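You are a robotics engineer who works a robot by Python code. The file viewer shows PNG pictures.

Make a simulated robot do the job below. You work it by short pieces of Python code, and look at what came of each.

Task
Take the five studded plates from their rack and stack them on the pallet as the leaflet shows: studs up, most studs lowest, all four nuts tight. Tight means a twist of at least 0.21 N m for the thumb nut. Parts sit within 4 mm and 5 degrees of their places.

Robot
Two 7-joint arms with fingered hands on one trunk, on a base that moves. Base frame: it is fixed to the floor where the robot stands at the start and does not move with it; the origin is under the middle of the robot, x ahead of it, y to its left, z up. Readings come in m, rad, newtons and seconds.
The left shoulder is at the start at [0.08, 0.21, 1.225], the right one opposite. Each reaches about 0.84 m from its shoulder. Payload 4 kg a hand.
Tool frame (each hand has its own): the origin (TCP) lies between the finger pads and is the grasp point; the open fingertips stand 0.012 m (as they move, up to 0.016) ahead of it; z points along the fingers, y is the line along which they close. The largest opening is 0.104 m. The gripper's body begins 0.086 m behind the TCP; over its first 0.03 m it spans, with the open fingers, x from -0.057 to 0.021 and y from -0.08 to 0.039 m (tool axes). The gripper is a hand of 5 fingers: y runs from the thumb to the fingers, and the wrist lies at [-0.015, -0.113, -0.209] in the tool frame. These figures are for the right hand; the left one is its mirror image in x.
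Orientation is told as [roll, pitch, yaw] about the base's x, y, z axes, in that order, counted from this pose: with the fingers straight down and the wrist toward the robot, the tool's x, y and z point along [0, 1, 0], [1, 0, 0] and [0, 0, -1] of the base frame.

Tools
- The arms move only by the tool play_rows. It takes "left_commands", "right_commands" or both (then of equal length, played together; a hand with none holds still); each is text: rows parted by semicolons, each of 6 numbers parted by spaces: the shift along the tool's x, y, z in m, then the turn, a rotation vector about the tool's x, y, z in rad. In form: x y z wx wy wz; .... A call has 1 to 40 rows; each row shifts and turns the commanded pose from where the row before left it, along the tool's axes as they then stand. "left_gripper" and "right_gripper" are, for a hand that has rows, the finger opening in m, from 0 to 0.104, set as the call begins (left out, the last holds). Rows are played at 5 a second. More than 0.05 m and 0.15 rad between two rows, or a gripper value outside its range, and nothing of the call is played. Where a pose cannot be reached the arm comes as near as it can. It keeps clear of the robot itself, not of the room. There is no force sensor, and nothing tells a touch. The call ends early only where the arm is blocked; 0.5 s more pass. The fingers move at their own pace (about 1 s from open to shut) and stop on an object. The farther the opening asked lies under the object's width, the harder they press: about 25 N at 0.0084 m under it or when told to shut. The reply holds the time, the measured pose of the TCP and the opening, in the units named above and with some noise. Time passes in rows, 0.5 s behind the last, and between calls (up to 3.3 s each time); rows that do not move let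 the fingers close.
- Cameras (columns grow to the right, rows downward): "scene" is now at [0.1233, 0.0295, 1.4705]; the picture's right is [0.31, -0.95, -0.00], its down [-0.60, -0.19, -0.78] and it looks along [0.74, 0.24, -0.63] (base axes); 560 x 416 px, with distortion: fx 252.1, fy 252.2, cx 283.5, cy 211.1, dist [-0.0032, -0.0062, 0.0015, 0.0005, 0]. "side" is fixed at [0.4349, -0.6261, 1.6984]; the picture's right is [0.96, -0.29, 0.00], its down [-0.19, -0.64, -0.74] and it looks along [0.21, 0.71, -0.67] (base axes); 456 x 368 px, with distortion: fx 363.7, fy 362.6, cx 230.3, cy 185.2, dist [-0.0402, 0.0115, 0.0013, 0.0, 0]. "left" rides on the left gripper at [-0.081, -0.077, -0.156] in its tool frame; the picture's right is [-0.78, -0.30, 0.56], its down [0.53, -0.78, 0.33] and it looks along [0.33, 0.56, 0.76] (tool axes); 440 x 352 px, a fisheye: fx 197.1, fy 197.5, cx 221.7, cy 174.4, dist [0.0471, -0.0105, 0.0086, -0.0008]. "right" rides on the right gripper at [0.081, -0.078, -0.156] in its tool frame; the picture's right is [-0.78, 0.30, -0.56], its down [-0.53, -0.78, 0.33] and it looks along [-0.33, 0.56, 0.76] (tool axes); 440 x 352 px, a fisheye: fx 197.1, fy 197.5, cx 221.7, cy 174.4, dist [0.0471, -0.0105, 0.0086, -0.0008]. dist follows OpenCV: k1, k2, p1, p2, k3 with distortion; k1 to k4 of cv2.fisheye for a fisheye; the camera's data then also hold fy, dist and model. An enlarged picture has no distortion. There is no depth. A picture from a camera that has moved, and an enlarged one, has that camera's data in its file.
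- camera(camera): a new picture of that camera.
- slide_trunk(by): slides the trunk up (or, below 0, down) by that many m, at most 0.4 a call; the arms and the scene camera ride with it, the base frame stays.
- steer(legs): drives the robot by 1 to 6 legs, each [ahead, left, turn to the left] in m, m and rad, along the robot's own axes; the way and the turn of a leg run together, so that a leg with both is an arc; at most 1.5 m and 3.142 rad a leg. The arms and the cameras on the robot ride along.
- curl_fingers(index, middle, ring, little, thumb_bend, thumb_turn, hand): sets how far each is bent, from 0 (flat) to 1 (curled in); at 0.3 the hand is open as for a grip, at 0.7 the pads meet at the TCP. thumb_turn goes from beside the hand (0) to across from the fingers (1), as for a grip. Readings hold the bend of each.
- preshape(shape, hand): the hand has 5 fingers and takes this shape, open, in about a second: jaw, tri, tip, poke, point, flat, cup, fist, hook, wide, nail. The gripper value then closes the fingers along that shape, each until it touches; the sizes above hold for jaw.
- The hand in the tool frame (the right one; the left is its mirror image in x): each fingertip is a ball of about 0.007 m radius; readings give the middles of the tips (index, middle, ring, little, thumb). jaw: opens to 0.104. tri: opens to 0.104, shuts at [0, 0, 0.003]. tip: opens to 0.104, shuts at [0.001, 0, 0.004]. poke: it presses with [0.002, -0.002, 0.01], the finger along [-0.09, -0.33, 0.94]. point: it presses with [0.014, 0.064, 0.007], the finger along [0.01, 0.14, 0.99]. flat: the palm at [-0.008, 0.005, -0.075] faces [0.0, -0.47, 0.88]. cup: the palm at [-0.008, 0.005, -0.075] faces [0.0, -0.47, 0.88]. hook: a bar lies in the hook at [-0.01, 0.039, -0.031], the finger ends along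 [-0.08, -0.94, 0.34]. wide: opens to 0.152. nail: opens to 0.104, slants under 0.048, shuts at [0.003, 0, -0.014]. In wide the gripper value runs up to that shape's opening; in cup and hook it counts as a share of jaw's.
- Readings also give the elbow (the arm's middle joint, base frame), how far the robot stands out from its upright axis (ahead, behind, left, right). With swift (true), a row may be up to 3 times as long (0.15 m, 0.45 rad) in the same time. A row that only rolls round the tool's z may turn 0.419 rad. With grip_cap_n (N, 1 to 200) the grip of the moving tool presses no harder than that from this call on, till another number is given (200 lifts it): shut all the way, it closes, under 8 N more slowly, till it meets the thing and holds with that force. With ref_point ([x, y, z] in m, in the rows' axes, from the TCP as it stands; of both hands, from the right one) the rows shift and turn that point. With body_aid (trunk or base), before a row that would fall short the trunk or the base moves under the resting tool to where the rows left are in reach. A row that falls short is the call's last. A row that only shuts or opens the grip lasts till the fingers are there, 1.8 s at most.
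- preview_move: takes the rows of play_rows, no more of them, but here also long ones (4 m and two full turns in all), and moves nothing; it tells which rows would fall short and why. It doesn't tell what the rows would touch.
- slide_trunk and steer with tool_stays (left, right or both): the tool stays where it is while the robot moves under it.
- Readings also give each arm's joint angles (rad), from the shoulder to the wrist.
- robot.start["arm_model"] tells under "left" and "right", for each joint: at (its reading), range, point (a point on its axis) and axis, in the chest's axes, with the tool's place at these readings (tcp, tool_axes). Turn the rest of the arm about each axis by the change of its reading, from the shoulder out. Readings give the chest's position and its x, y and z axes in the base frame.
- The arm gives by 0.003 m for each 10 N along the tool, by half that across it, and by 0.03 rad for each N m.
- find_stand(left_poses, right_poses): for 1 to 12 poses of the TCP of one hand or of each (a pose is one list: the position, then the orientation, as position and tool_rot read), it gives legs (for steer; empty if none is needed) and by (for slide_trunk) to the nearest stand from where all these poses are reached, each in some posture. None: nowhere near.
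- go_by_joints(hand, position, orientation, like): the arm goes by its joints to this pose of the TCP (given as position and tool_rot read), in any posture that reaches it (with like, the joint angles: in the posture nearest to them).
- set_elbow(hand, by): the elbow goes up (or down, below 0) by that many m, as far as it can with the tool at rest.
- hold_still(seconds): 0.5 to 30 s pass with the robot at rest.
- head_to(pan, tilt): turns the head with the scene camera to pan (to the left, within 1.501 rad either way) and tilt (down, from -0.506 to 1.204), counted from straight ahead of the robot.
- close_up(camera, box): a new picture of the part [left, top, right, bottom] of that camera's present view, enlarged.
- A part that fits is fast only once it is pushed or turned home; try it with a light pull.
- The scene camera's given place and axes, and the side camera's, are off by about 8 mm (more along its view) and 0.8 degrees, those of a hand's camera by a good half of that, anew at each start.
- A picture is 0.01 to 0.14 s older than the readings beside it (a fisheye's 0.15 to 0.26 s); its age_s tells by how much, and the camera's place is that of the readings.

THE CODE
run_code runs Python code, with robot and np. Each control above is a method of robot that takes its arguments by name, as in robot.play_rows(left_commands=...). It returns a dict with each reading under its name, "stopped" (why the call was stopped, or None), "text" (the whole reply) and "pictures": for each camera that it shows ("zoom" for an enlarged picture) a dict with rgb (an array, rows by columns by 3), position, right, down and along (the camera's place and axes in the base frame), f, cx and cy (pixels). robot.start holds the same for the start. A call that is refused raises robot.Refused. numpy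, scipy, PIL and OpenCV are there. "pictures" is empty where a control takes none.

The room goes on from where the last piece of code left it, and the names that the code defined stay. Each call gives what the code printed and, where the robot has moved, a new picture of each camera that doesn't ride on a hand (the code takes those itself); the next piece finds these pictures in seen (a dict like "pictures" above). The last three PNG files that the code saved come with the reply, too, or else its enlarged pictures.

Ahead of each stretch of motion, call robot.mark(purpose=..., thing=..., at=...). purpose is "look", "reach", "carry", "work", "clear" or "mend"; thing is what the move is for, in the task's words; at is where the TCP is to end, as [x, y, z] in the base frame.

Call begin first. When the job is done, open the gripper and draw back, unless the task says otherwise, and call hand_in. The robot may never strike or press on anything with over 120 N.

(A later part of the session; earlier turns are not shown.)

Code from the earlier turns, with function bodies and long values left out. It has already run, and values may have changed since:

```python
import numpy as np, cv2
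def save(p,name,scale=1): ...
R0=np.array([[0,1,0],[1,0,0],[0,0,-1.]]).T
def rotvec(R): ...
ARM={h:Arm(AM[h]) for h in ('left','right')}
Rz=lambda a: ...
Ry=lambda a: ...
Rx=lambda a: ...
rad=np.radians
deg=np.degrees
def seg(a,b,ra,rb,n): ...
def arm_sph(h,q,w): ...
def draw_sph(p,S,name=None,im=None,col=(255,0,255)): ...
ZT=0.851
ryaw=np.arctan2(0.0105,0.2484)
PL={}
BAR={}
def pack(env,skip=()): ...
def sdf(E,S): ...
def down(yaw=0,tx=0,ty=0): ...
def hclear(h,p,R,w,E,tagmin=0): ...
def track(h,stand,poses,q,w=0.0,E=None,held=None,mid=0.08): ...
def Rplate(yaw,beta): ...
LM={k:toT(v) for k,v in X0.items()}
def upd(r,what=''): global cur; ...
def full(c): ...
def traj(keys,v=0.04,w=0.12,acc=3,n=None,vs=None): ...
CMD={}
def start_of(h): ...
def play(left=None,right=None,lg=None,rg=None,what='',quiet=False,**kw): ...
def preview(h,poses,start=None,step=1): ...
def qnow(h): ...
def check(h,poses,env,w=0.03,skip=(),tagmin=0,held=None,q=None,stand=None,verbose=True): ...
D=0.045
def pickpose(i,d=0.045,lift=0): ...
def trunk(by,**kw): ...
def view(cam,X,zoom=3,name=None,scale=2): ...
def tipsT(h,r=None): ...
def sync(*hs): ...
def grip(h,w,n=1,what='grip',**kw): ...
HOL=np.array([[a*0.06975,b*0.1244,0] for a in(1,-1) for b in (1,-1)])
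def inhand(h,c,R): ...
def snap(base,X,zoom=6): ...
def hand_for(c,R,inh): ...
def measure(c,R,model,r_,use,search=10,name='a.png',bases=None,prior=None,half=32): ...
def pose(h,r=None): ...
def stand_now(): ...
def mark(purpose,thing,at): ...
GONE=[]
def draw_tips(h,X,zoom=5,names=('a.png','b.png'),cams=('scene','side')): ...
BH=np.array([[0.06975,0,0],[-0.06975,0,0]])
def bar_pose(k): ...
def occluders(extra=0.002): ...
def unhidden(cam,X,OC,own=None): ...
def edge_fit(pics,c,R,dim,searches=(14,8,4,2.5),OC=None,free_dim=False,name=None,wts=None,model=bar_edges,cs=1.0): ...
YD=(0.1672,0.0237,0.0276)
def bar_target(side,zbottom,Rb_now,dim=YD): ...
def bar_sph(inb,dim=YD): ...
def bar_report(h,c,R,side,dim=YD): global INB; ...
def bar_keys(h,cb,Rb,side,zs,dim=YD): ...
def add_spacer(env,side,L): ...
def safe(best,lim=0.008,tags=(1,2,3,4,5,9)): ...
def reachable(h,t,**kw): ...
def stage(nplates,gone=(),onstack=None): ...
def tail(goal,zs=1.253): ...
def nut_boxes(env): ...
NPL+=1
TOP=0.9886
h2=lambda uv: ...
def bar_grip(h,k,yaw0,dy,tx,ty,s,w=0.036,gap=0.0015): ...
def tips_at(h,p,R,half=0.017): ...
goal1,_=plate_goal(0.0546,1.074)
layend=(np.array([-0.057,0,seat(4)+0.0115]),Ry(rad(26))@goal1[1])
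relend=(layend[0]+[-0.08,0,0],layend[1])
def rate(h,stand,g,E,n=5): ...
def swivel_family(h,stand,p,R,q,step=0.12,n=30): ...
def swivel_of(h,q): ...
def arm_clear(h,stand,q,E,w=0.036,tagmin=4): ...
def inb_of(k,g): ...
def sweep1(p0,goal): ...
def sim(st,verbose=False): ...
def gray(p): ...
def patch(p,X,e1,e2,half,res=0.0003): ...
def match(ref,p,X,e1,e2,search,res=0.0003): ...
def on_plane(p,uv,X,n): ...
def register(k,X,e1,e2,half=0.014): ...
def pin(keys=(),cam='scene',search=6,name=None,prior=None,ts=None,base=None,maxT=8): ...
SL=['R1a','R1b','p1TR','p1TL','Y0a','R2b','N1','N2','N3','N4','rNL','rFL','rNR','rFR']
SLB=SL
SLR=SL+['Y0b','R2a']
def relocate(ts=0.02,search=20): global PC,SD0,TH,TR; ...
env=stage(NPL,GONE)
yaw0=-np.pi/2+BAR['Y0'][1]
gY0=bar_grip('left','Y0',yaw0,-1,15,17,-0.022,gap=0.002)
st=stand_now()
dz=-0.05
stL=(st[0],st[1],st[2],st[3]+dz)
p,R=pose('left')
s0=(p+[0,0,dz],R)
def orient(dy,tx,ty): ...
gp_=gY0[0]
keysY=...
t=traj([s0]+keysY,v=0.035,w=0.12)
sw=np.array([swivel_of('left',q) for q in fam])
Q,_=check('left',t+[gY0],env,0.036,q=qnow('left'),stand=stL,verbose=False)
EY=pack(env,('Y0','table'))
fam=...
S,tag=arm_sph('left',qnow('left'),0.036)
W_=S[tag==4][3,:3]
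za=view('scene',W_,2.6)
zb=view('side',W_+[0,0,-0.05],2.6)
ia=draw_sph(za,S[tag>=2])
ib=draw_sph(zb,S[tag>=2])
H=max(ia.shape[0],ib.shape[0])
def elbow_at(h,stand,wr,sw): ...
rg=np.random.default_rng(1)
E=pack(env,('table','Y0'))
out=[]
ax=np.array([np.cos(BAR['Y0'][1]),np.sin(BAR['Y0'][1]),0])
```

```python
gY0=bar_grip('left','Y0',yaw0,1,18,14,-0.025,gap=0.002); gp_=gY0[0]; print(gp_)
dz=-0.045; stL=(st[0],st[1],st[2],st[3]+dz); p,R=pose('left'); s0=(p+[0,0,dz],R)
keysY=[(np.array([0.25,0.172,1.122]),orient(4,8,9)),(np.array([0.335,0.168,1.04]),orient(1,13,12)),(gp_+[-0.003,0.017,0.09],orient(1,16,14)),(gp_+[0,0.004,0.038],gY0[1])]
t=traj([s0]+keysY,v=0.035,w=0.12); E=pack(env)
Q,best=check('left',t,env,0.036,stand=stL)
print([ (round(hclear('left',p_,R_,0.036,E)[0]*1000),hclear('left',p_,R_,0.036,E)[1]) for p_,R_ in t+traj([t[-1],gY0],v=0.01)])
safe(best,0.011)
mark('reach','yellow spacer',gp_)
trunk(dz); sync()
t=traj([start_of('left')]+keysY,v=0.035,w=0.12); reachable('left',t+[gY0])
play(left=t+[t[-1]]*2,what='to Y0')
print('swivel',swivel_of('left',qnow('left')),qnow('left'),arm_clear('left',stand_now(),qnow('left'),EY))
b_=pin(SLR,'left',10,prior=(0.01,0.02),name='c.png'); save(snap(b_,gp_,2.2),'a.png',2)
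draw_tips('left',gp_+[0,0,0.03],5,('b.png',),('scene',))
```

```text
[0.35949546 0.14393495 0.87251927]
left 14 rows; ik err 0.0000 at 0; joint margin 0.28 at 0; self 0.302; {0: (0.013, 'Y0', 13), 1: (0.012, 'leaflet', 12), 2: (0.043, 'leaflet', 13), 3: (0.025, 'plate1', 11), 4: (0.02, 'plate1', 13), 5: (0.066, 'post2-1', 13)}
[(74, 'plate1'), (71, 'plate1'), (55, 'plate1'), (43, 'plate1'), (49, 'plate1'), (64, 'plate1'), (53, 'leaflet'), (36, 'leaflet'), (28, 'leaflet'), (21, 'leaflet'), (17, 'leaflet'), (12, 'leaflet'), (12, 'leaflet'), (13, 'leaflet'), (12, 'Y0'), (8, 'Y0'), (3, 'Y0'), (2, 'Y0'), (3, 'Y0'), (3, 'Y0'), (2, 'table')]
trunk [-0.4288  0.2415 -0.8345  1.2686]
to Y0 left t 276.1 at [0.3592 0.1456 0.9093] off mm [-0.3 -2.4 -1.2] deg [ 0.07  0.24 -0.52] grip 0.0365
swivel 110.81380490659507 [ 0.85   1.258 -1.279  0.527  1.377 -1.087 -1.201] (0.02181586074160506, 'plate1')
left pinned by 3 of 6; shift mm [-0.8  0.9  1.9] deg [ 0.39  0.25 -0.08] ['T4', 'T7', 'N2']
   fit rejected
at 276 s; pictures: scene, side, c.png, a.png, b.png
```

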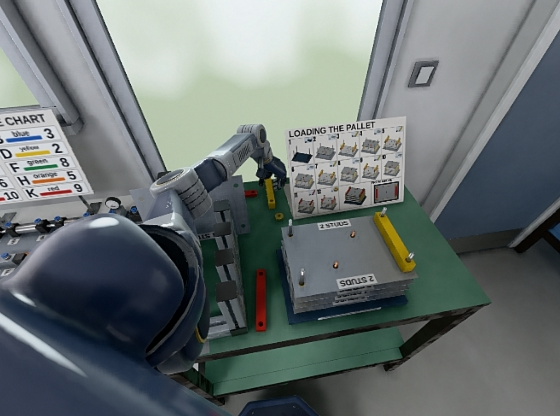

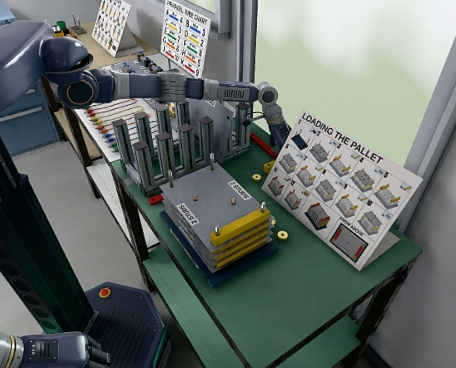

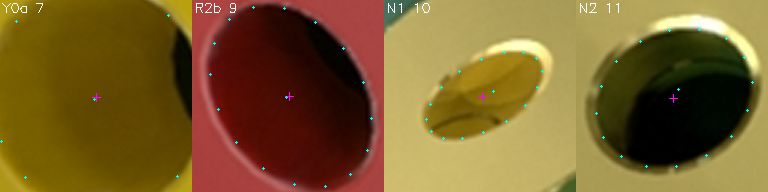

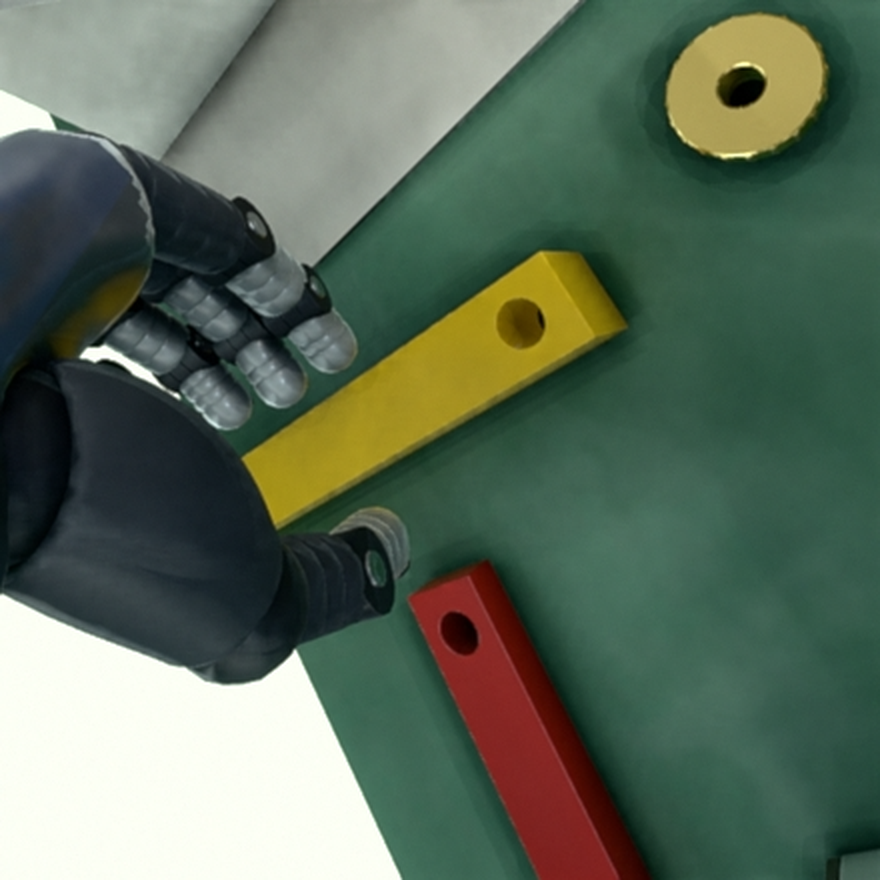

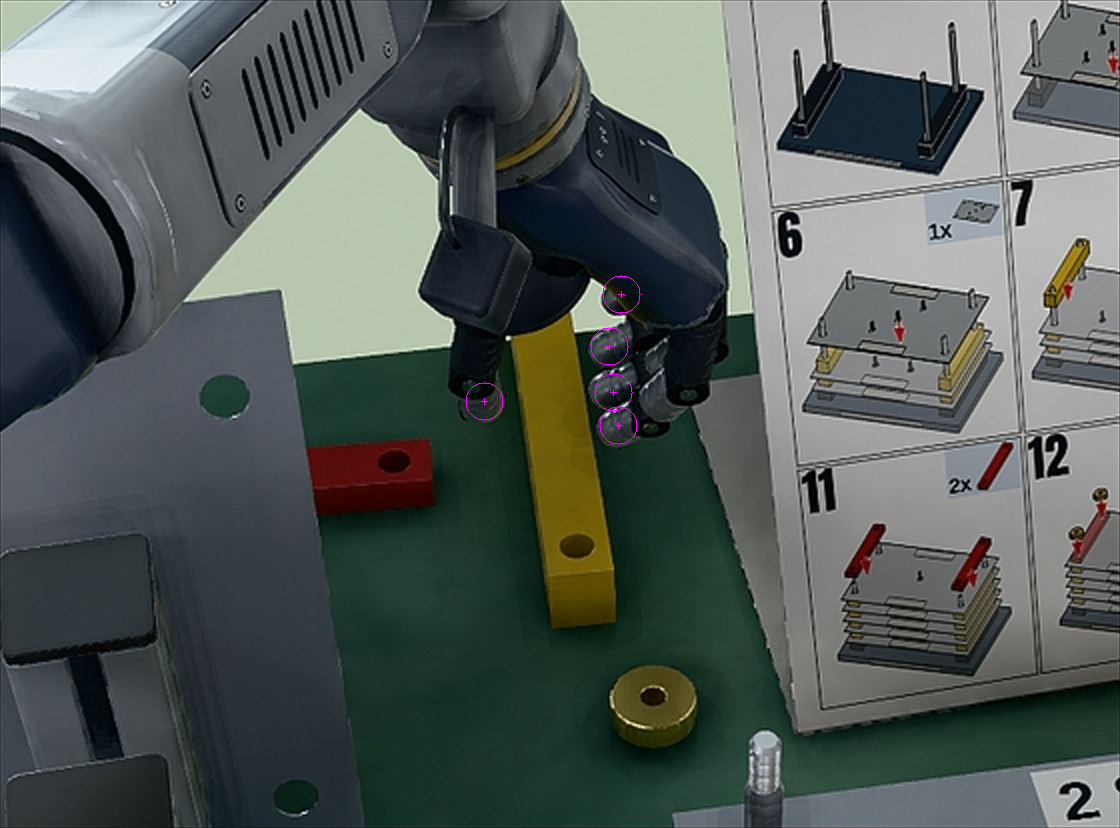

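```python
r=upd(robot.set_elbow(hand='left',by=0.07),'elbow'); CMD.clear(); print(r['text'][:200])
print('swivel',swivel_of('left',qnow('left')),qnow('left'),arm_clear('left',stand_now(),qnow('left'),EY),pose('left')[0],np.round(stand_now(),4))
tgt=(gp_+[0,-0.001,0],gY0[1]); sync('left')
t=traj([start_of('left'),(gp_+[0,-0.001,0.022],gY0[1]),tgt],v=0.012,acc=1.5)
Q,inf=track('left',stand_now(),t,qnow('left'),0.04,mid=0.0)
print([(round(swivel_of('left',q)),round(arm_clear('left',stand_now(),q,EY)[0]*1000)) for q in Q])
E=pack(env); print([ (round(hclear('left',p_,R_,0.04,E)[0]*1000),hclear('left',p_,R_,0.04,E)[1]) for p_,R_ in t])
print(preview('left',t)['text'])
```

```text
time_s: 277.5
left_position: [0.8974, 0.3268, 0.9098]
left_tool_rot: [0.253, 0.306, -1.207]
left_grip_width: 0.0365
left_shape: jaw
left_bend: [0.56, 0.57, 0.56, 0.56, 0.55, 1.0]
left_fingertips: [[-0
swivel 67.41839913645246 [ 0.84   1.456 -2.009  0.534  2.131 -0.897 -1.237] (0.043426662332989585, 'plate1') [0.35937883 0.14527383 0.9098    ] [-0.4284  0.2409 -0.8345  1.2674]
[(68, 39), (68, 30), (68, 21), (68, 13), (69, 10)]
[(12, 'Y0'), (7, 'Y0'), (6, 'Y0'), (5, 'table'), (1, 'table')]
every row is in reach
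left fingertips at the last pose, as now bent (base frame): [[0.903, 0.305, 0.86], [0.918, 0.31, 0.864], [0.934, 0.314, 0.872], [0.946, 0.311, 0.886], [0.89, 0.351, 0.878]]
at 278 s; pictures: scene, side
```

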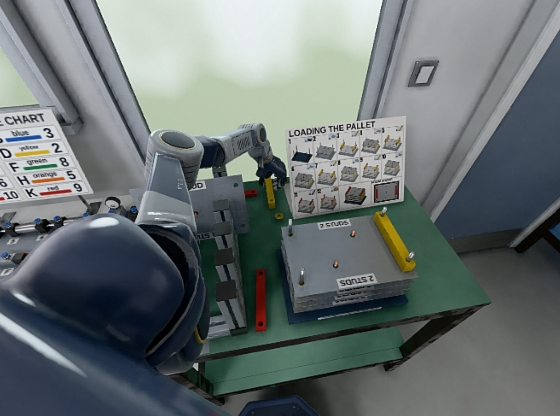

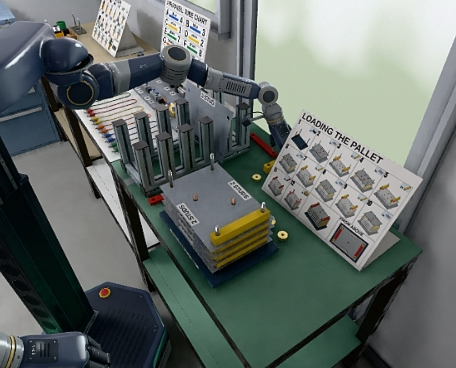

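```python
tgt=(gp_+[0,-0.001,0.0005],gY0[1])
t=traj([start_of('left'),(gp_+[0,-0.001,0.022],gY0[1]),tgt],v=0.012,acc=1.5)
play(left=t,lg=0.04,what='down Y0')
print('swivel',swivel_of('left',qnow('left')),arm_clear('left',stand_now(),qnow('left'),EY))
r=grip('left',0.012)
print(((tipsT('left')[:,2]-ZT)*1000).round(1))
INB=inhand('left',*bar_pose('Y0')); GONE.append('Y0'); env.pop('Y0')
def bar_measure(h,inb,dim=YD,cams=None,search=16,name='a.png',init=None):
    p,Rt=pose(h); c,R=init or (p+Rt@inb[0],Rt@inb[1]); pics=[]; OC=occluders(-0.001)
    E=pack(stage(NPL,GONE),('table','wall','N','rail','pallet','stud','Y','R','leafback','rod'))
    for cam in cams or ('scene',h,'side'):
        base=pin(SLB) if cam=='scene' else pin(SLR,cam,10) if cam==h else full(cam)
        if cam==h: pics+=[snap(base,c+R@[s,0,-dim[2]/2],3.3) for s in(0.055,-0.055)]
        else:
            for s in(0.055,-0.055):
                X=c+np.array([[x*np.sign(s),y,z] for x in(0.02,0.05,0.08) for y in(-0.012,0.012) for z in(0,-dim[2])])@R.T
                free=np.array([sdf(E,np.c_[x+np.linspace(0.02,0.8,150)[:,None]*(base['position']-x),np.zeros(150)]).min()>0 for x in X])
                if (unhidden(base['position'],X,OC)&free).sum()>=(3 if free.all() else 9): pics.append(snap(base,c+R@[s,0,-dim[2]/2],6))
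    sr=[search,search]
    while sr[-1]>3: sr.append(max(2.5,sr[-1]*0.6))
    c,R=edge_fit(pics,c,R,dim,searches=sr,OC=OC,name=name); bar_measure.pics=pics
    return c,R
cb,Rb=bar_measure('left',INB,YD,search=24); print(cb-bar_pose('Y0')[0],deg(rotvec(Rb@bar_pose('Y0')[1].T)))
```

```text
down Y0 left t 278.9 at [0.3606 0.1457 0.8719] off mm [ 1.1  2.8 -1.1] deg [-0.07 -0.26  0.07] grip 0.0384
swivel 70.05923106006601 (0.010748924947923295, 'plate1')
grip left t 280.0 at [0.3605 0.146  0.8722] off mm [ 1.   3.  -0.8] deg [-0.07 -0.26 -0.05] grip 0.02
[0.61, 0.61, 0.62, 0.65, 0.63, 1.0] [[-0.0055, 0.0198, 0.0041], [0.0105, 0.0187, 0.0035], [0.0269, 0.0169, -0.0002], [0.0422, 0.0157, -0.0119], [-0.0009, -0.0158, 0.0031]]
[10.2 15.  23.  37.9 22.8]
scene pinned by 25 of 25; shift mm [-0.1  0.   0. ] deg [ 0. -0. -0.] []
left pinned by 2 of 4; shift mm [-0.8  1.7  0.3] deg [ 0.1  -0.07  0.16] ['T4', 'N2']
   fit rejected
edges [('scene', 97), ('left', 29), ('left', 79)] median px 0.28 sd mm [0.14 0.14 0.47] deg [0.21 0.26 0.1 ] 
[-0.00016676  0.00114219  0.00071125] [ 3.90315982 -0.38096747  3.08873889]
at 280 s; pictures: scene, side, a.png
```

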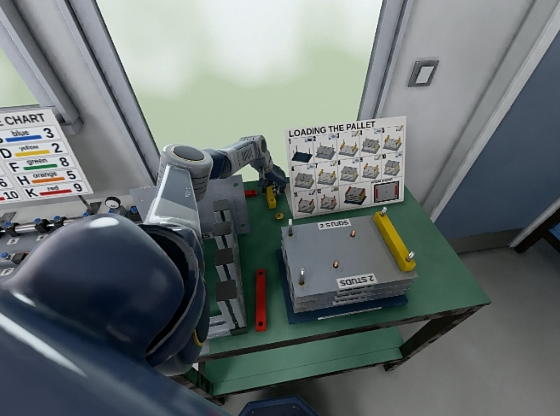

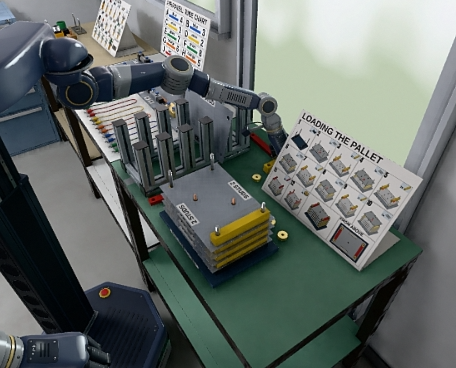

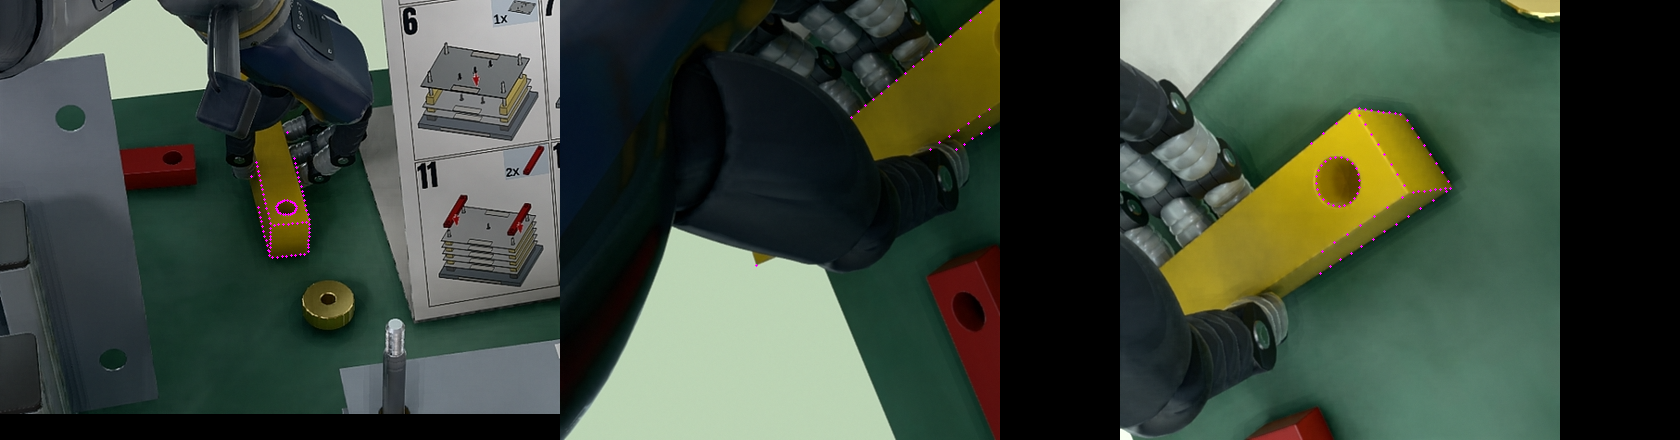

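```python
HAND='left'
def align_bar(side,z=1.054,dim=YD,search=14):
    global cb,Rb
    t=traj([start_of(HAND)]+bar_keys(HAND,cb,Rb,side,[z],dim),v=0.008,w=0.03,acc=1.5)
    Q,best=check(HAND,t,env,0.02); safe(best,0.004)
    play(**{HAND:t+[t[-1]]},what='align')
    cb,Rb=bar_measure(HAND,INB,dim,search=search); bar_report(HAND,cb,Rb,side,dim)
def enter_bar(side,dim=YD,name='a.png',zin=1.035):
    global cb,Rb
    t=traj([start_of(HAND)]+bar_keys(HAND,cb,Rb,side,[1.0515,zin],dim),v=0.006,w=0.018,acc=1.5)
    play(**{HAND:t+[t[-1]]},what='enter')
    cb,Rb=bar_measure(HAND,INB,dim,search=12,name=name); bar_report(HAND,cb,Rb,side,dim)
    X=cb+(BH-[0,0,dim[2]])@Rb.T; X=X[np.argsort(X[:,0])]; rods=np.array([LM['rNL'],LM['rFL']] if side>0 else [LM['rNR'],LM['rFR']])
    assert (X[:,2]<1.0415).all() and np.linalg.norm((X-rods)[:,:2],axis=1).max()<0.003,'not on the rods'
def lower_bar(side,top,dim=YD,gap=0.001,lim=0.005):
    zs=[z for z in (1.024,top+0.018) if top+0.006<z<1.03]; zs=sorted(set(zs),reverse=True)+[top+gap]
    t=traj([start_of(HAND)]+bar_keys(HAND,cb,Rb,side,zs,dim),v=0.02,acc=3,vs=([0.006,0.02,0.008] if len(zs)==3 else [0.006,0.007][:len(zs)]))
    e=pose(HAND)[0]-start_of(HAND)[0]
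    Q,best=check(HAND,[(p+e,R) for p,R in t],env,0.02); safe(best,lim)
    play(**{HAND:t},what='lower')
INB=inhand('left',cb,Rb); sync('left'); p,R=start_of('left')
ct,Rt_=bar_target(1,1.066,Rb); tg=hand_for(ct,Rt_,INB); print(tg[0])
t=traj([(p,R),(p+[0,0.001,0.025],R),(p+[-0.004,0.017,0.09],R),(np.array([0.325,0.17,1.04]),R),(np.array([0.21,0.16,1.102]),tg[1]),tg],v=0.038,w=0.13,vs=[0.018,0.03,0.038,0.038,0.038])
Q,best=check('left',t[1:],env,0.02,held=bar_sph(INB,YD)); safe(best,0.009); print(Q[-1].round(2),swivel_of('left',Q[-1]))
reachable('left',t+[(tg[0]-[0,0,1.066-TOP],tg[1])])
mark('carry','yellow spacer',tg[0]-[0,0,1.066-TOP])
play(left=t+[t[-1]],what='carry')
cb,Rb=bar_measure('left',INB,YD,search=26); bar_report('left',cb,Rb,1)
```

```text
[-0.02439276  0.12606734  1.08636672]
left 18 rows; ik err 0.0000 at 0; joint margin 0.28 at 17; self 0.144; {0: (0.025, 'table', 0), 1: (0.013, 'leaflet', 1), 2: (0.042, 'leaflet', 0), 3: (0.026, 'plate1', 2), 4: (0.026, 'plate1', 0), 5: (0.115, 'post2-1', 0), 9: (0.018, 'rodNL', 17)}
[ 1.26  1.67 -1.38  2.28  1.43 -1.32  0.26] 89.37071762950407
carry left t 285.6 at [-0.0252  0.1225  1.087 ] off mm [-0.8 -3.6  0.6] deg [0.1  0.01 0.46] grip 0.0193
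scene pinned by 16 of 17; shift mm [0.  0.  0.1] deg [ 0.01  0.01 -0.  ] ['rNL']
left pinned by 8 of 10; shift mm [-0.3  1.4 -0.6] deg [-0.   -0.17  0.06] ['rNL', 'rFR']
edges [('scene', 51), ('left', 44), ('left', 69), ('side', 109), ('side', 70)] median px 0.42 sd mm [0.07 0.1  0.1 ] deg [0.25 0.08 0.08] 
in hand [ 0.0254 -0.0022  0.0005] off deg [2.31 3.16 1.11] hole mouths - tips mm [[-1.3, -0.2, 23.0], [-1.5, 2.7, 15.1]]
at 286 s; pictures: scene, side, a.png
```

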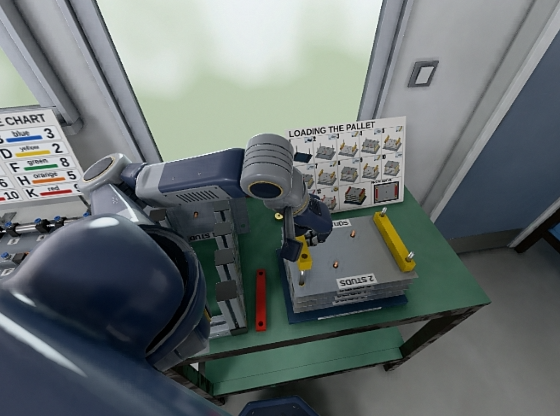

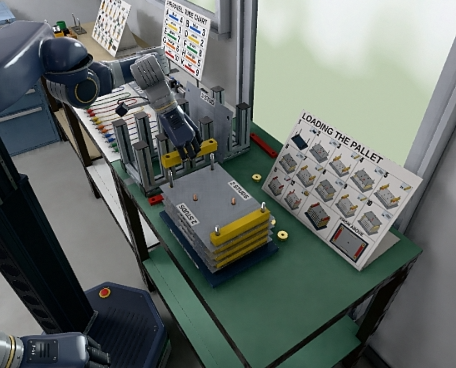

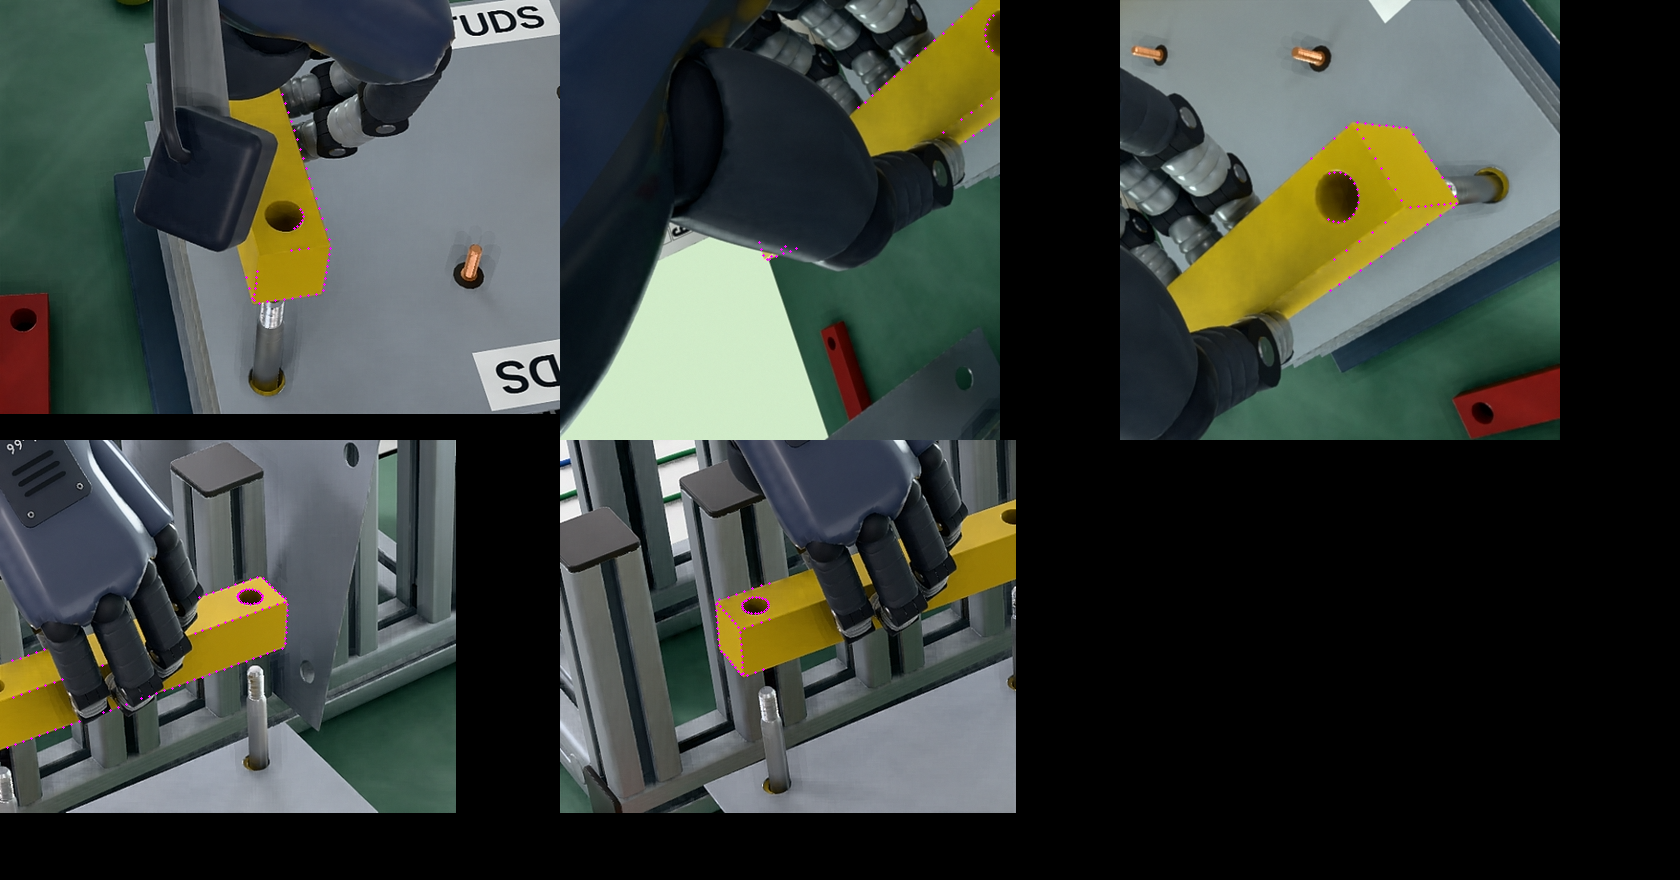

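```python
align_bar(1)
```

```text
left 4 rows; ik err 0.0000 at 3; joint margin 0.22 at 3; self 0.134; {0: (0.035, 'rodNL', 3), 1: (0.055, 'rodNL', 3), 2: (0.134, 'rodNL', 3), 3: (0.179, 'rodNL', 3), 4: (0.123, 'post21', 0), 5: (0.113, 'post21', 0)}
align left t 286.7 at [-0.0241  0.1246  1.0756] off mm [-0.  -1.5  2.2] deg [0.   0.11 0.52] grip 0.0193
scene pinned by 17 of 17; shift mm [-0.   0.   0.1] deg [ 0.01  0.01 -0.  ] []
left pinned by 5 of 9; shift mm [-0.1  0.8  2.7] deg [0.15 0.45 0.18] ['R1a', 'R2b', 'rNL', 'rFR']
edges [('scene', 71), ('left', 47), ('left', 64), ('side', 116), ('side', 60)] median px 0.29 sd mm [0.07 0.09 0.09] deg [0.22 0.07 0.07] 
in hand [ 0.0248 -0.0011  0.0005] off deg [0.15 0.21 0.16] hole mouths - tips mm [[0.2, 0.9, 8.8], [0.3, 1.2, 8.0]]
at 287 s; pictures: scene, side, a.png
```

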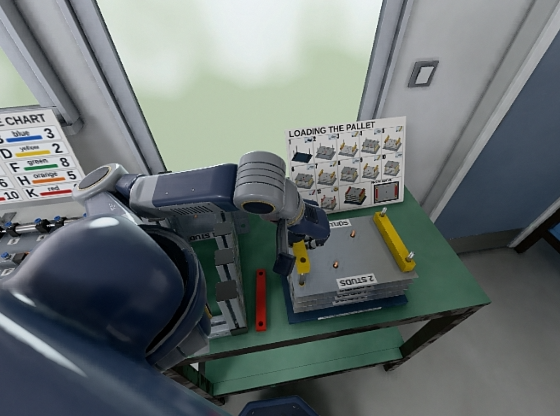

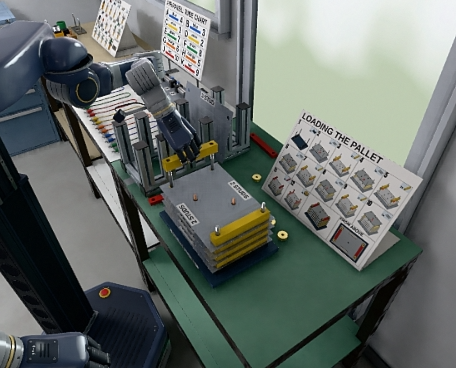

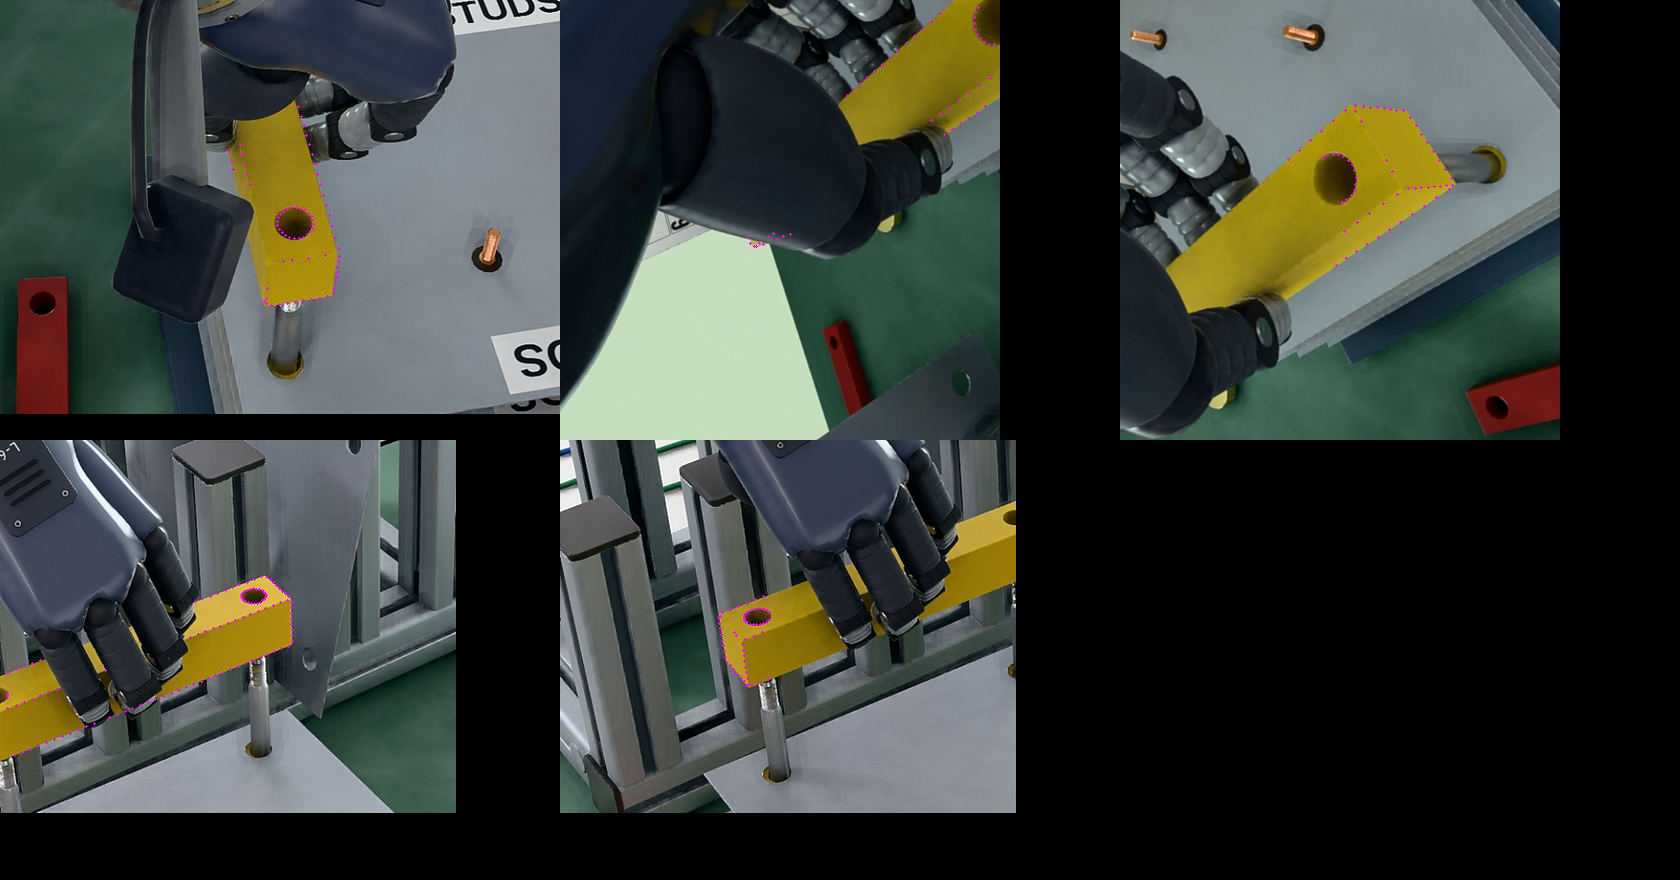

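```python
SLR=['N1','N2','N3','N4','R1a','R1b']
enter_bar(1)
lower_bar(1,TOP,gap=0.001,lim=0.004)
cb,Rb=bar_measure('left',INB,YD,search=12); bar_report('left',cb,Rb,1); print(cb, cb[2]-YD[2]-TOP, (tipsT('left')[:,2]-TOP).round(4))
```

```text
enter left t 288.8 at [-0.0249  0.124   1.0553] off mm [-0.5 -1.1  2.1] deg [ 0.17 -0.01  0.27] grip 0.0195
scene pinned by 17 of 17; shift mm [-0.1  0.1  0.2] deg [ 0.    0.   -0.01] []
left pinned by 4 of 4; shift mm [-0.3  0.6  0.4] deg [-0.09 -0.09  0.03] []
edges [('scene', 86), ('left', 49), ('left', 58), ('side', 119), ('side', 57)] median px 0.36 sd mm [0.06 0.07 0.08] deg [0.23 0.06 0.06] 
in hand [ 0.0258 -0.0016  0.0004] off deg [-0.86 -0.78  1.2 ] hole mouths - tips mm [[0.7, -1.2, -12.1], [0.7, 1.7, -10.5]]
left 7 rows; ik err 0.0000 at 6; joint margin 0.22 at 0; self 0.135; {0: (0.005, 'stack', 6), 1: (0.016, 'rodNL', 6), 2: (0.072, 'rodNL', 6), 3: (0.127, 'rodNL', 6), 4: (0.093, 'post21', 5), 5: (0.083, 'post21', 5)}
lower left t 290.5 at [-0.0248  0.1231  1.0096] off mm [ 0.1 -2.   1.7] deg [ 0.21 -0.05  0.59] grip 0.0195
scene pinned by 19 of 19; shift mm [-0.   0.1  0.1] deg [ 0.   -0.   -0.01] []
left pinned by 4 of 4; shift mm [-1.2  1.2  2.4] deg [-0.06  0.1  -0.02] []
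edges [('scene', 78), ('left', 51), ('left', 62), ('side', 116), ('side', 52)] median px 0.54 sd mm [0.07 0.09 0.11] deg [0.25 0.08 0.07] 
in hand [ 0.0252 -0.0029  0.001 ] off deg [0.39 0.08 0.18] hole mouths - tips mm [[0.1, 0.6, -57.6], [0.2, 1.1, -58.1]]
[-4.23252331e-04  1.25040335e-01  1.01644677e+00] 0.0002467656384159689 [0.0123 0.0167 0.0251 0.041  0.0221]
at 291 s; pictures: scene, side, a.png
```

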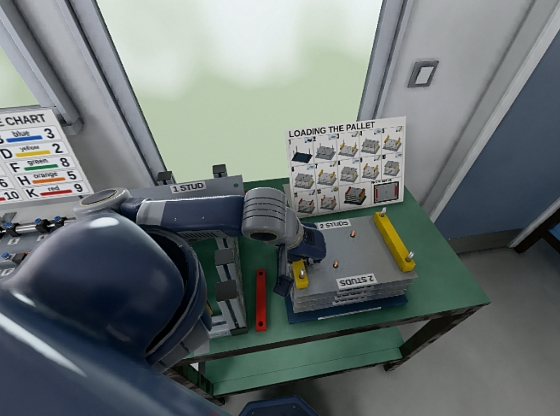

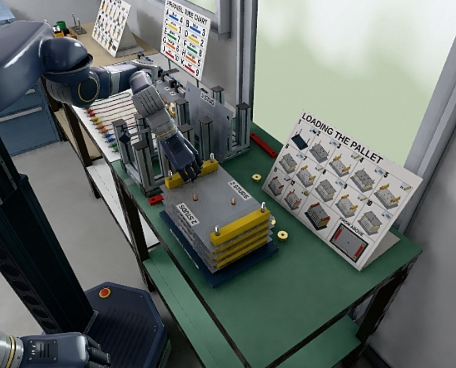

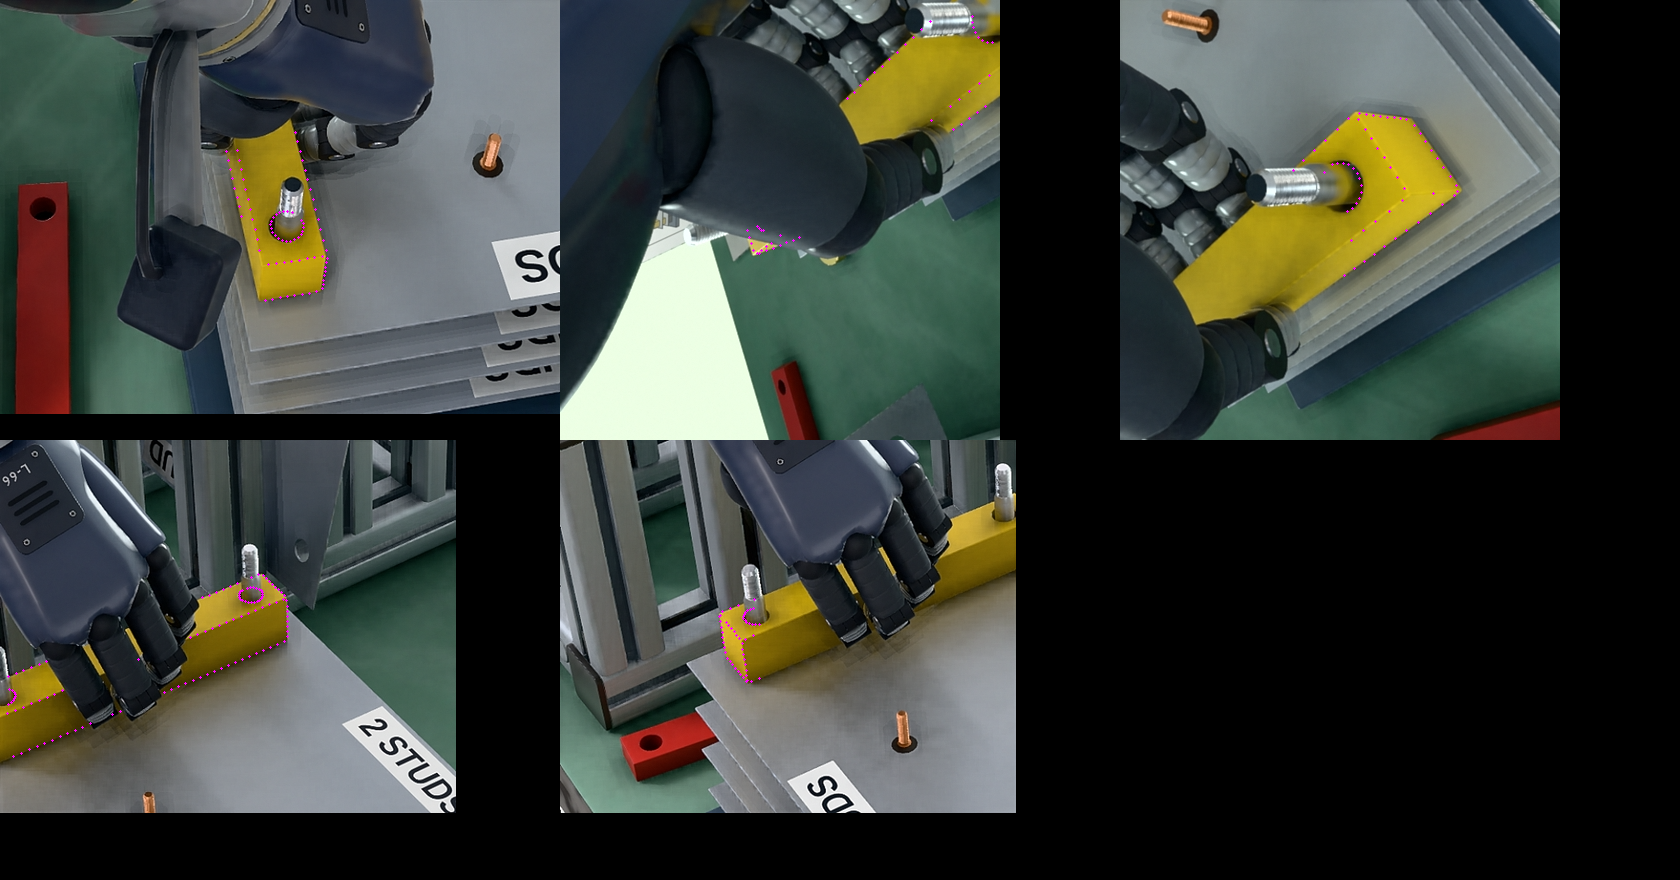

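```python
add_spacer(env,1,3); st=stand_now(); p,R=pose('left'); gP1=pickpose(1,D); hov=pickpose(1,D,0.075); print(gP1[0],hov[0])
def sweep1(p0,goal,var=0):
    zs=1.25
    K=[(np.array([p0[0]+0.002,p0[1],zs-0.04]),Rplate(ryaw,rad(8))),(np.array([p0[0]-0.005,p0[1]-0.05,zs]),Rplate(rad(-3),rad(8))),(np.array([0.13,0.17,zs]),Rplate(rad(-40),rad(14)))]
    if var==0: return K+tail(goal)
    return K+[(np.array([0.04,0.06,1.238]),Rplate(rad(-92),rad(32))),(np.array([-0.01,0.01,1.205]),Rplate(rad(-130),rad(58))),(np.array([-0.04,-0.005,1.15]),Rplate(rad(-162),rad(89))),goal]
for dz in (0.045,0.075,0.11):
  for var in (0,1):
    s_=(st[0],st[1],st[2],st[3]+dz); q=qnow('left'); out={}
    for name,keys in (('toP',[(p+[0,0,dz],R),(np.array([0.0,0.15,1.11]),R),(np.array([0.13,0.29,1.15]),down(rad(-42),rad(13),rad(5))),(hov[0]+[-0.005,-0.015,0.018],Rz(rad(-6))@hov[1]),hov,gP1]),('sweep',[gP1]+sweep1(gP1[0],goal1,var)),('lay',[goal1,(goal1[0]-[0,0,0.03],goal1[1]),layend,relend])):
        t=traj(keys,v=0.042,w=0.135); Q,inf=track('left',s_,t,q); q=Q[-1]; i=inf[:,1].argmin(); j=np.minimum(Q[i]-ARM['left'].rng[:,0],ARM['left'].rng[:,1]-Q[i]).argmin()
        out[name]=(len(t),round(float(inf[:,0].max()),3),round(float(inf[:,1].min()),2),int(i),'J%d'%(j+1),round(float(inf[:,2].min()),2),round(swivel_of('left',q)))
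    print(dz,var,out)
```

```text
[0.20229975 0.3720946  1.04118769] [0.2201738  0.37285014 1.11402276]
0.045 0 {'toP': (20, 0.0, 0.04, 19, 'J1', 0.14, 113), 'sweep': (37, 0.0, 0.04, 0, 'J1', 0.11, 52), 'lay': (9, 0.0, 0.07, 0, 'J6', 0.08, 68)}
0.045 1 {'toP': (20, 0.0, 0.04, 19, 'J1', 0.14, 113), 'sweep': (37, 0.0, 0.04, 0, 'J1', 0.11, 52), 'lay': (9, 0.0, 0.07, 0, 'J6', 0.08, 68)}
0.075 0 {'toP': (20, 0.0, 0.03, 19, 'J1', 0.14, 114), 'sweep': (37, 0.0, 0.03, 0, 'J1', 0.11, 53), 'lay': (9, 0.0, 0.08, 0, 'J6', 0.08, 71)}
0.075 1 {'toP': (20, 0.0, 0.03, 19, 'J1', 0.14, 114), 'sweep': (37, 0.0, 0.03, 0, 'J1', 0.11, 53), 'lay': (9, 0.0, 0.08, 0, 'J6', 0.08, 71)}
0.11 0 {'toP': (19, 0.0, 0.02, 17, 'J1', 0.14, 119), 'sweep': (37, 0.0, 0.02, 0, 'J1', 0.11, 55), 'lay': (9, 0.0, 0.1, 0, 'J6', 0.08, 75)}
0.11 1 {'toP': (19, 0.0, 0.02, 17, 'J1', 0.14, 119), 'sweep': (37, 0.0, 0.02, 0, 'J1', 0.11, 56), 'lay': (9, 0.0, 0.1, 0, 'J6', 0.08, 75)}
at 291 s; pictures: none, as the robot has not moved
```

```python
p,R=start_of('left'); e=pose('left')[0]-p
keys=[(p,R),(p+[0,-0.002,0.05],R),(np.array([-0.005,0.14,1.105]),R),(np.array([0.12,0.28,1.15]),down(rad(-42),rad(13),rad(5))),(hov[0]+[-0.004,-0.015,0.018],Rz(rad(-6))@hov[1]),hov]
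t=[(p,R)]*2+traj(keys,v=0.042,w=0.135,acc=2.5)
Q,best=check('left',[(a+e,b) for a,b in t],env,0.04); safe(best,0.01); reachable('left',t+[gP1])
print(preview('left',t[3::4]+[hov,gP1]+traj([gP1]+sweep1(gP1[0],goal1,1),v=0.042,w=0.135)[1::2]+[goal1,layend,relend])['text'][:500])
mark('clear','yellow spacer',p+[0,0,0.07])
k=6
play(left=t[:k],lg=0.04,what='release') if False else None
print([np.round(a,3).tolist() for a,b in t[:9]])
```

```text
left 21 rows; ik err 0.0000 at 13; joint margin 0.14 at 20; self 0.137; {0: (0.003, 'stack', 1), 1: (0.018, 'rodNL', 1), 2: (0.071, 'rodNL', 0), 3: (0.127, 'rodNL', 1), 4: (0.078, 'post21', 0), 5: (0.068, 'post21', 0)}
left hand would fall short: row 18, 19, 20, 21, 22, 23, 24, 25, 26 (row 18: the arm would meet the robot's body; short by 0.024 m and 0.227 rad; another posture of the arm reaches the last pose; with body_aid the robot looks for a place from which the rows are in reach)
left fingertips at the last pose, as now bent (base frame): [[0.469, 0.045, 1.012], [0.473, 0.029, 1.012], [0.473, 0.012, 1.012], [0.465, -0.005, 1.014], [0.474, 0.038, 1.045]]
[[-0.025, 0.125, 1.008], [-0.025, 0.125, 1.008], [-0.025, 0.124, 1.015], [-0.025, 0.123, 1.038], [-0.022, 0.126, 1.074], [-0.004, 0.141, 1.106], [0.021, 0.167, 1.123], [0.04, 0.189, 1.132], [0.055, 0.207, 1.139]]
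at 291 s; pictures: scene, side
```

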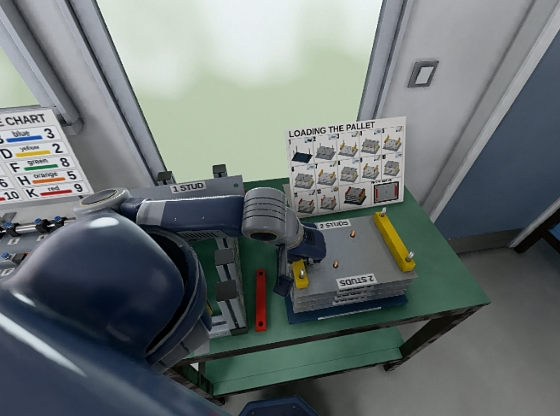

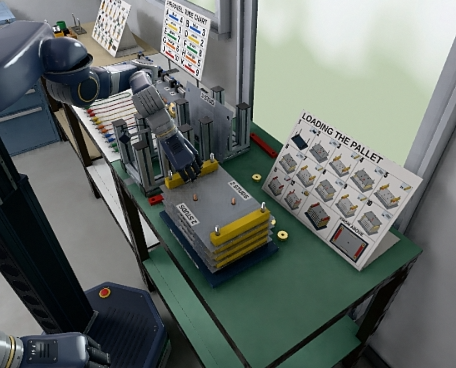

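```python
def as_now(poses,stand):
    s=stand_now(); dR=Rz(s[2]-stand[2]); return [(dR@(p-[stand[0],stand[1],stand[3]])+[s[0],s[1],s[3]],dR@R) for p,R in poses]
def pv_short(h,poses):
    tx=preview(h,poses)['text'].split('\n')[0]; return tx[:230]
pre=t[3::4]+[hov]
def sweep1(p0,goal,var=0):
    zs=1.25
    K=[(np.array([p0[0]+0.002,p0[1],zs-0.04]),Rplate(ryaw,rad(8))),(np.array([p0[0]-0.005,p0[1]-0.05,zs]),Rplate(rad(-3),rad(8)))]
    if var==0: return K+[(np.array([0.13,0.17,zs]),Rplate(rad(-40),rad(14)))]+tail(goal)
    if var==1: return K+[(np.array([0.13,0.17,zs]),Rplate(rad(-40),rad(14))),(np.array([0.04,0.06,1.238]),Rplate(rad(-92),rad(32))),(np.array([-0.01,0.01,1.205]),Rplate(rad(-130),rad(58))),(np.array([-0.04,-0.005,1.15]),Rplate(rad(-162),rad(89))),goal]
    if var==2: return K+[(np.array([0.13,0.19,1.24]),Rplate(rad(-45),rad(14))),(np.array([0.05,0.10,1.225]),Rplate(rad(-105),rad(28))),(np.array([0.0,0.05,1.195]),Rplate(rad(-150),rad(52))),(np.array([-0.035,0.015,1.145]),Rplate(rad(-175),rad(82))),goal]
    if var==3: return K+[(np.array([0.13,0.19,1.24]),Rplate(rad(-45),rad(25))),(np.array([0.05,0.12,1.20]),Rplate(rad(-95),rad(50))),(np.array([-0.01,0.06,1.16]),Rplate(rad(-135),rad(75))),(np.array([-0.04,0.02,1.12]),Rplate(rad(-165),rad(96))),goal]
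st=stand_now()
for dz in (0.045,0.09,0.14):
    for var in range(4):
        sw_=traj([gP1]+sweep1(gP1[0],goal1,var),v=0.042,w=0.135)[1::2]
        print(dz,var,len(pre)+1,len(sw_),pv_short('left',pre+as_now([gP1]+sw_+[goal1,(goal1[0]-[0,0,0.03],goal1[1]),layend,relend],(st[0],st[1],st[2],st[3]+dz))))
```

```text
0.045 0 7 18 every row is in reach
0.045 1 7 18 every row is in reach
0.045 2 7 19 every row is in reach
0.045 3 7 18 every row is in reach
0.09 0 7 18 every row is in reach
0.09 1 7 18 every row is in reach
0.09 2 7 19 every row is in reach
0.09 3 7 18 every row is in reach
0.14 0 7 18 every row is in reach
0.14 1 7 18 every row is in reach
0.14 2 7 19 every row is in reach
0.14 3 7 18 every row is in reach
at 291 s; pictures: scene, side
```

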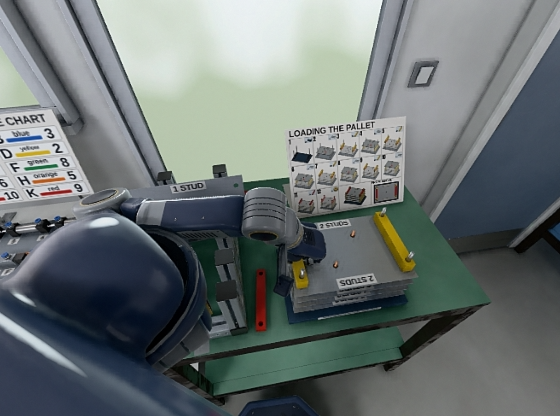

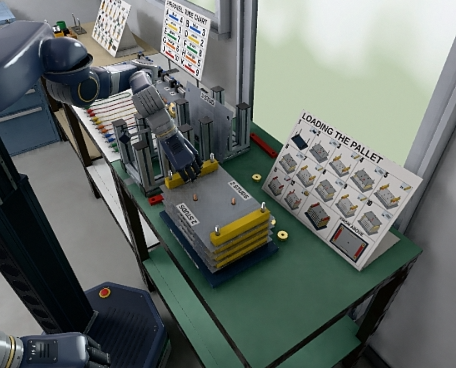

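```python
mark('clear','yellow spacer',p+[0,0,0.075])
grip('left',0.04,what='open')
trunk(0.075); sync()
p,R=start_of('left')
mark('reach','plate with 1 stud',gP1[0])
t=traj([(p,R),(np.array([0.02,0.17,1.12]),Rz(rad(8))@R),(np.array([0.12,0.28,1.15]),down(rad(-42),rad(13),rad(5))),(hov[0]+[-0.004,-0.015,0.018],Rz(rad(-6))@hov[1]),hov],v=0.042,w=0.135,acc=2.5)
Q,best=check('left',t,env,0.04); safe(best,0.01); reachable('left',t+[gP1])
play(left=t+[t[-1]],what='to plate 1')
print(qnow('left'),swivel_of('left',qnow('left')))
b_=pin(SLR+['p1TR','p1TL'],'left',10); bs=pin(SL)
c1,R1=measure(*PL[1],HOL,0.0065,{'side':[i for i in range(4) if (PL[1][0]+PL[1][1]@HOL[i])[2]>1.0 or (PL[1][0]+PL[1][1]@HOL[i])[1]<0.3]},8,half=48,name='a.png',prior=np.array([0.002]*3+[0.01]*3)); print(c1-PL[1][0],deg(rotvec(R1@PL[1][1].T)))
draw_tips('left',hov[0]-[0,0,0.02],5,('b.png',),('side',))
```

```text
open left t 291.7 at [-0.025   0.1233  1.0092] off mm [-0.2 -1.8  1.3] deg [ 0.21 -0.05  0.71] grip 0.0381
[0.55, 0.55, 0.55, 0.55, 0.55, 1.0] [[-0.0056, 0.0273, 0.0035], [0.0112, 0.0267, 0.0044], [0.0278, 0.027, 0.0006], [0.0423, 0.0295, -0.012], [-0.0001, -0.0266, 0.0031]]
trunk [-0.4283  0.2409 -0.8345  1.3429]
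left 16 rows; ik err 0.0000 at 5; joint margin 0.10 at 8; self 0.138; {0: (0.03, 'plate1', 15), 1: (0.064, 'plate1', 15), 2: (0.137, 'plate1', 15), 3: (0.193, 'rodNL', 0), 4: (0.156, 'post21', 0), 5: (0.146, 'post21', 0)}
to plate 1 left t 297.1 at [0.2235 0.3704 1.1128] off mm [ 3.4 -2.4 -1.2] deg [-0.    0.12 -0.57] grip 0.0382
[ 1.763  1.326 -1.323  1.607  1.086 -1.494  0.63 ] 109.97253487113908
left pinned by 6 of 7; shift mm [-2.9  0.9 -1.4] deg [-0.46 -0.08 -0.02] ['p1TR']
scene pinned by 28 of 28; shift mm [ 0. -0.  0.] deg [0.01 0.   0.  ] []
res px [0.1 0.1 0.2]
[-1.22723849e-04 -9.21455305e-05 -2.35201353e-04] [-0.08211145  0.18358993 -0.05934423]
at 297 s; pictures: scene, side, a.png, b.png
```

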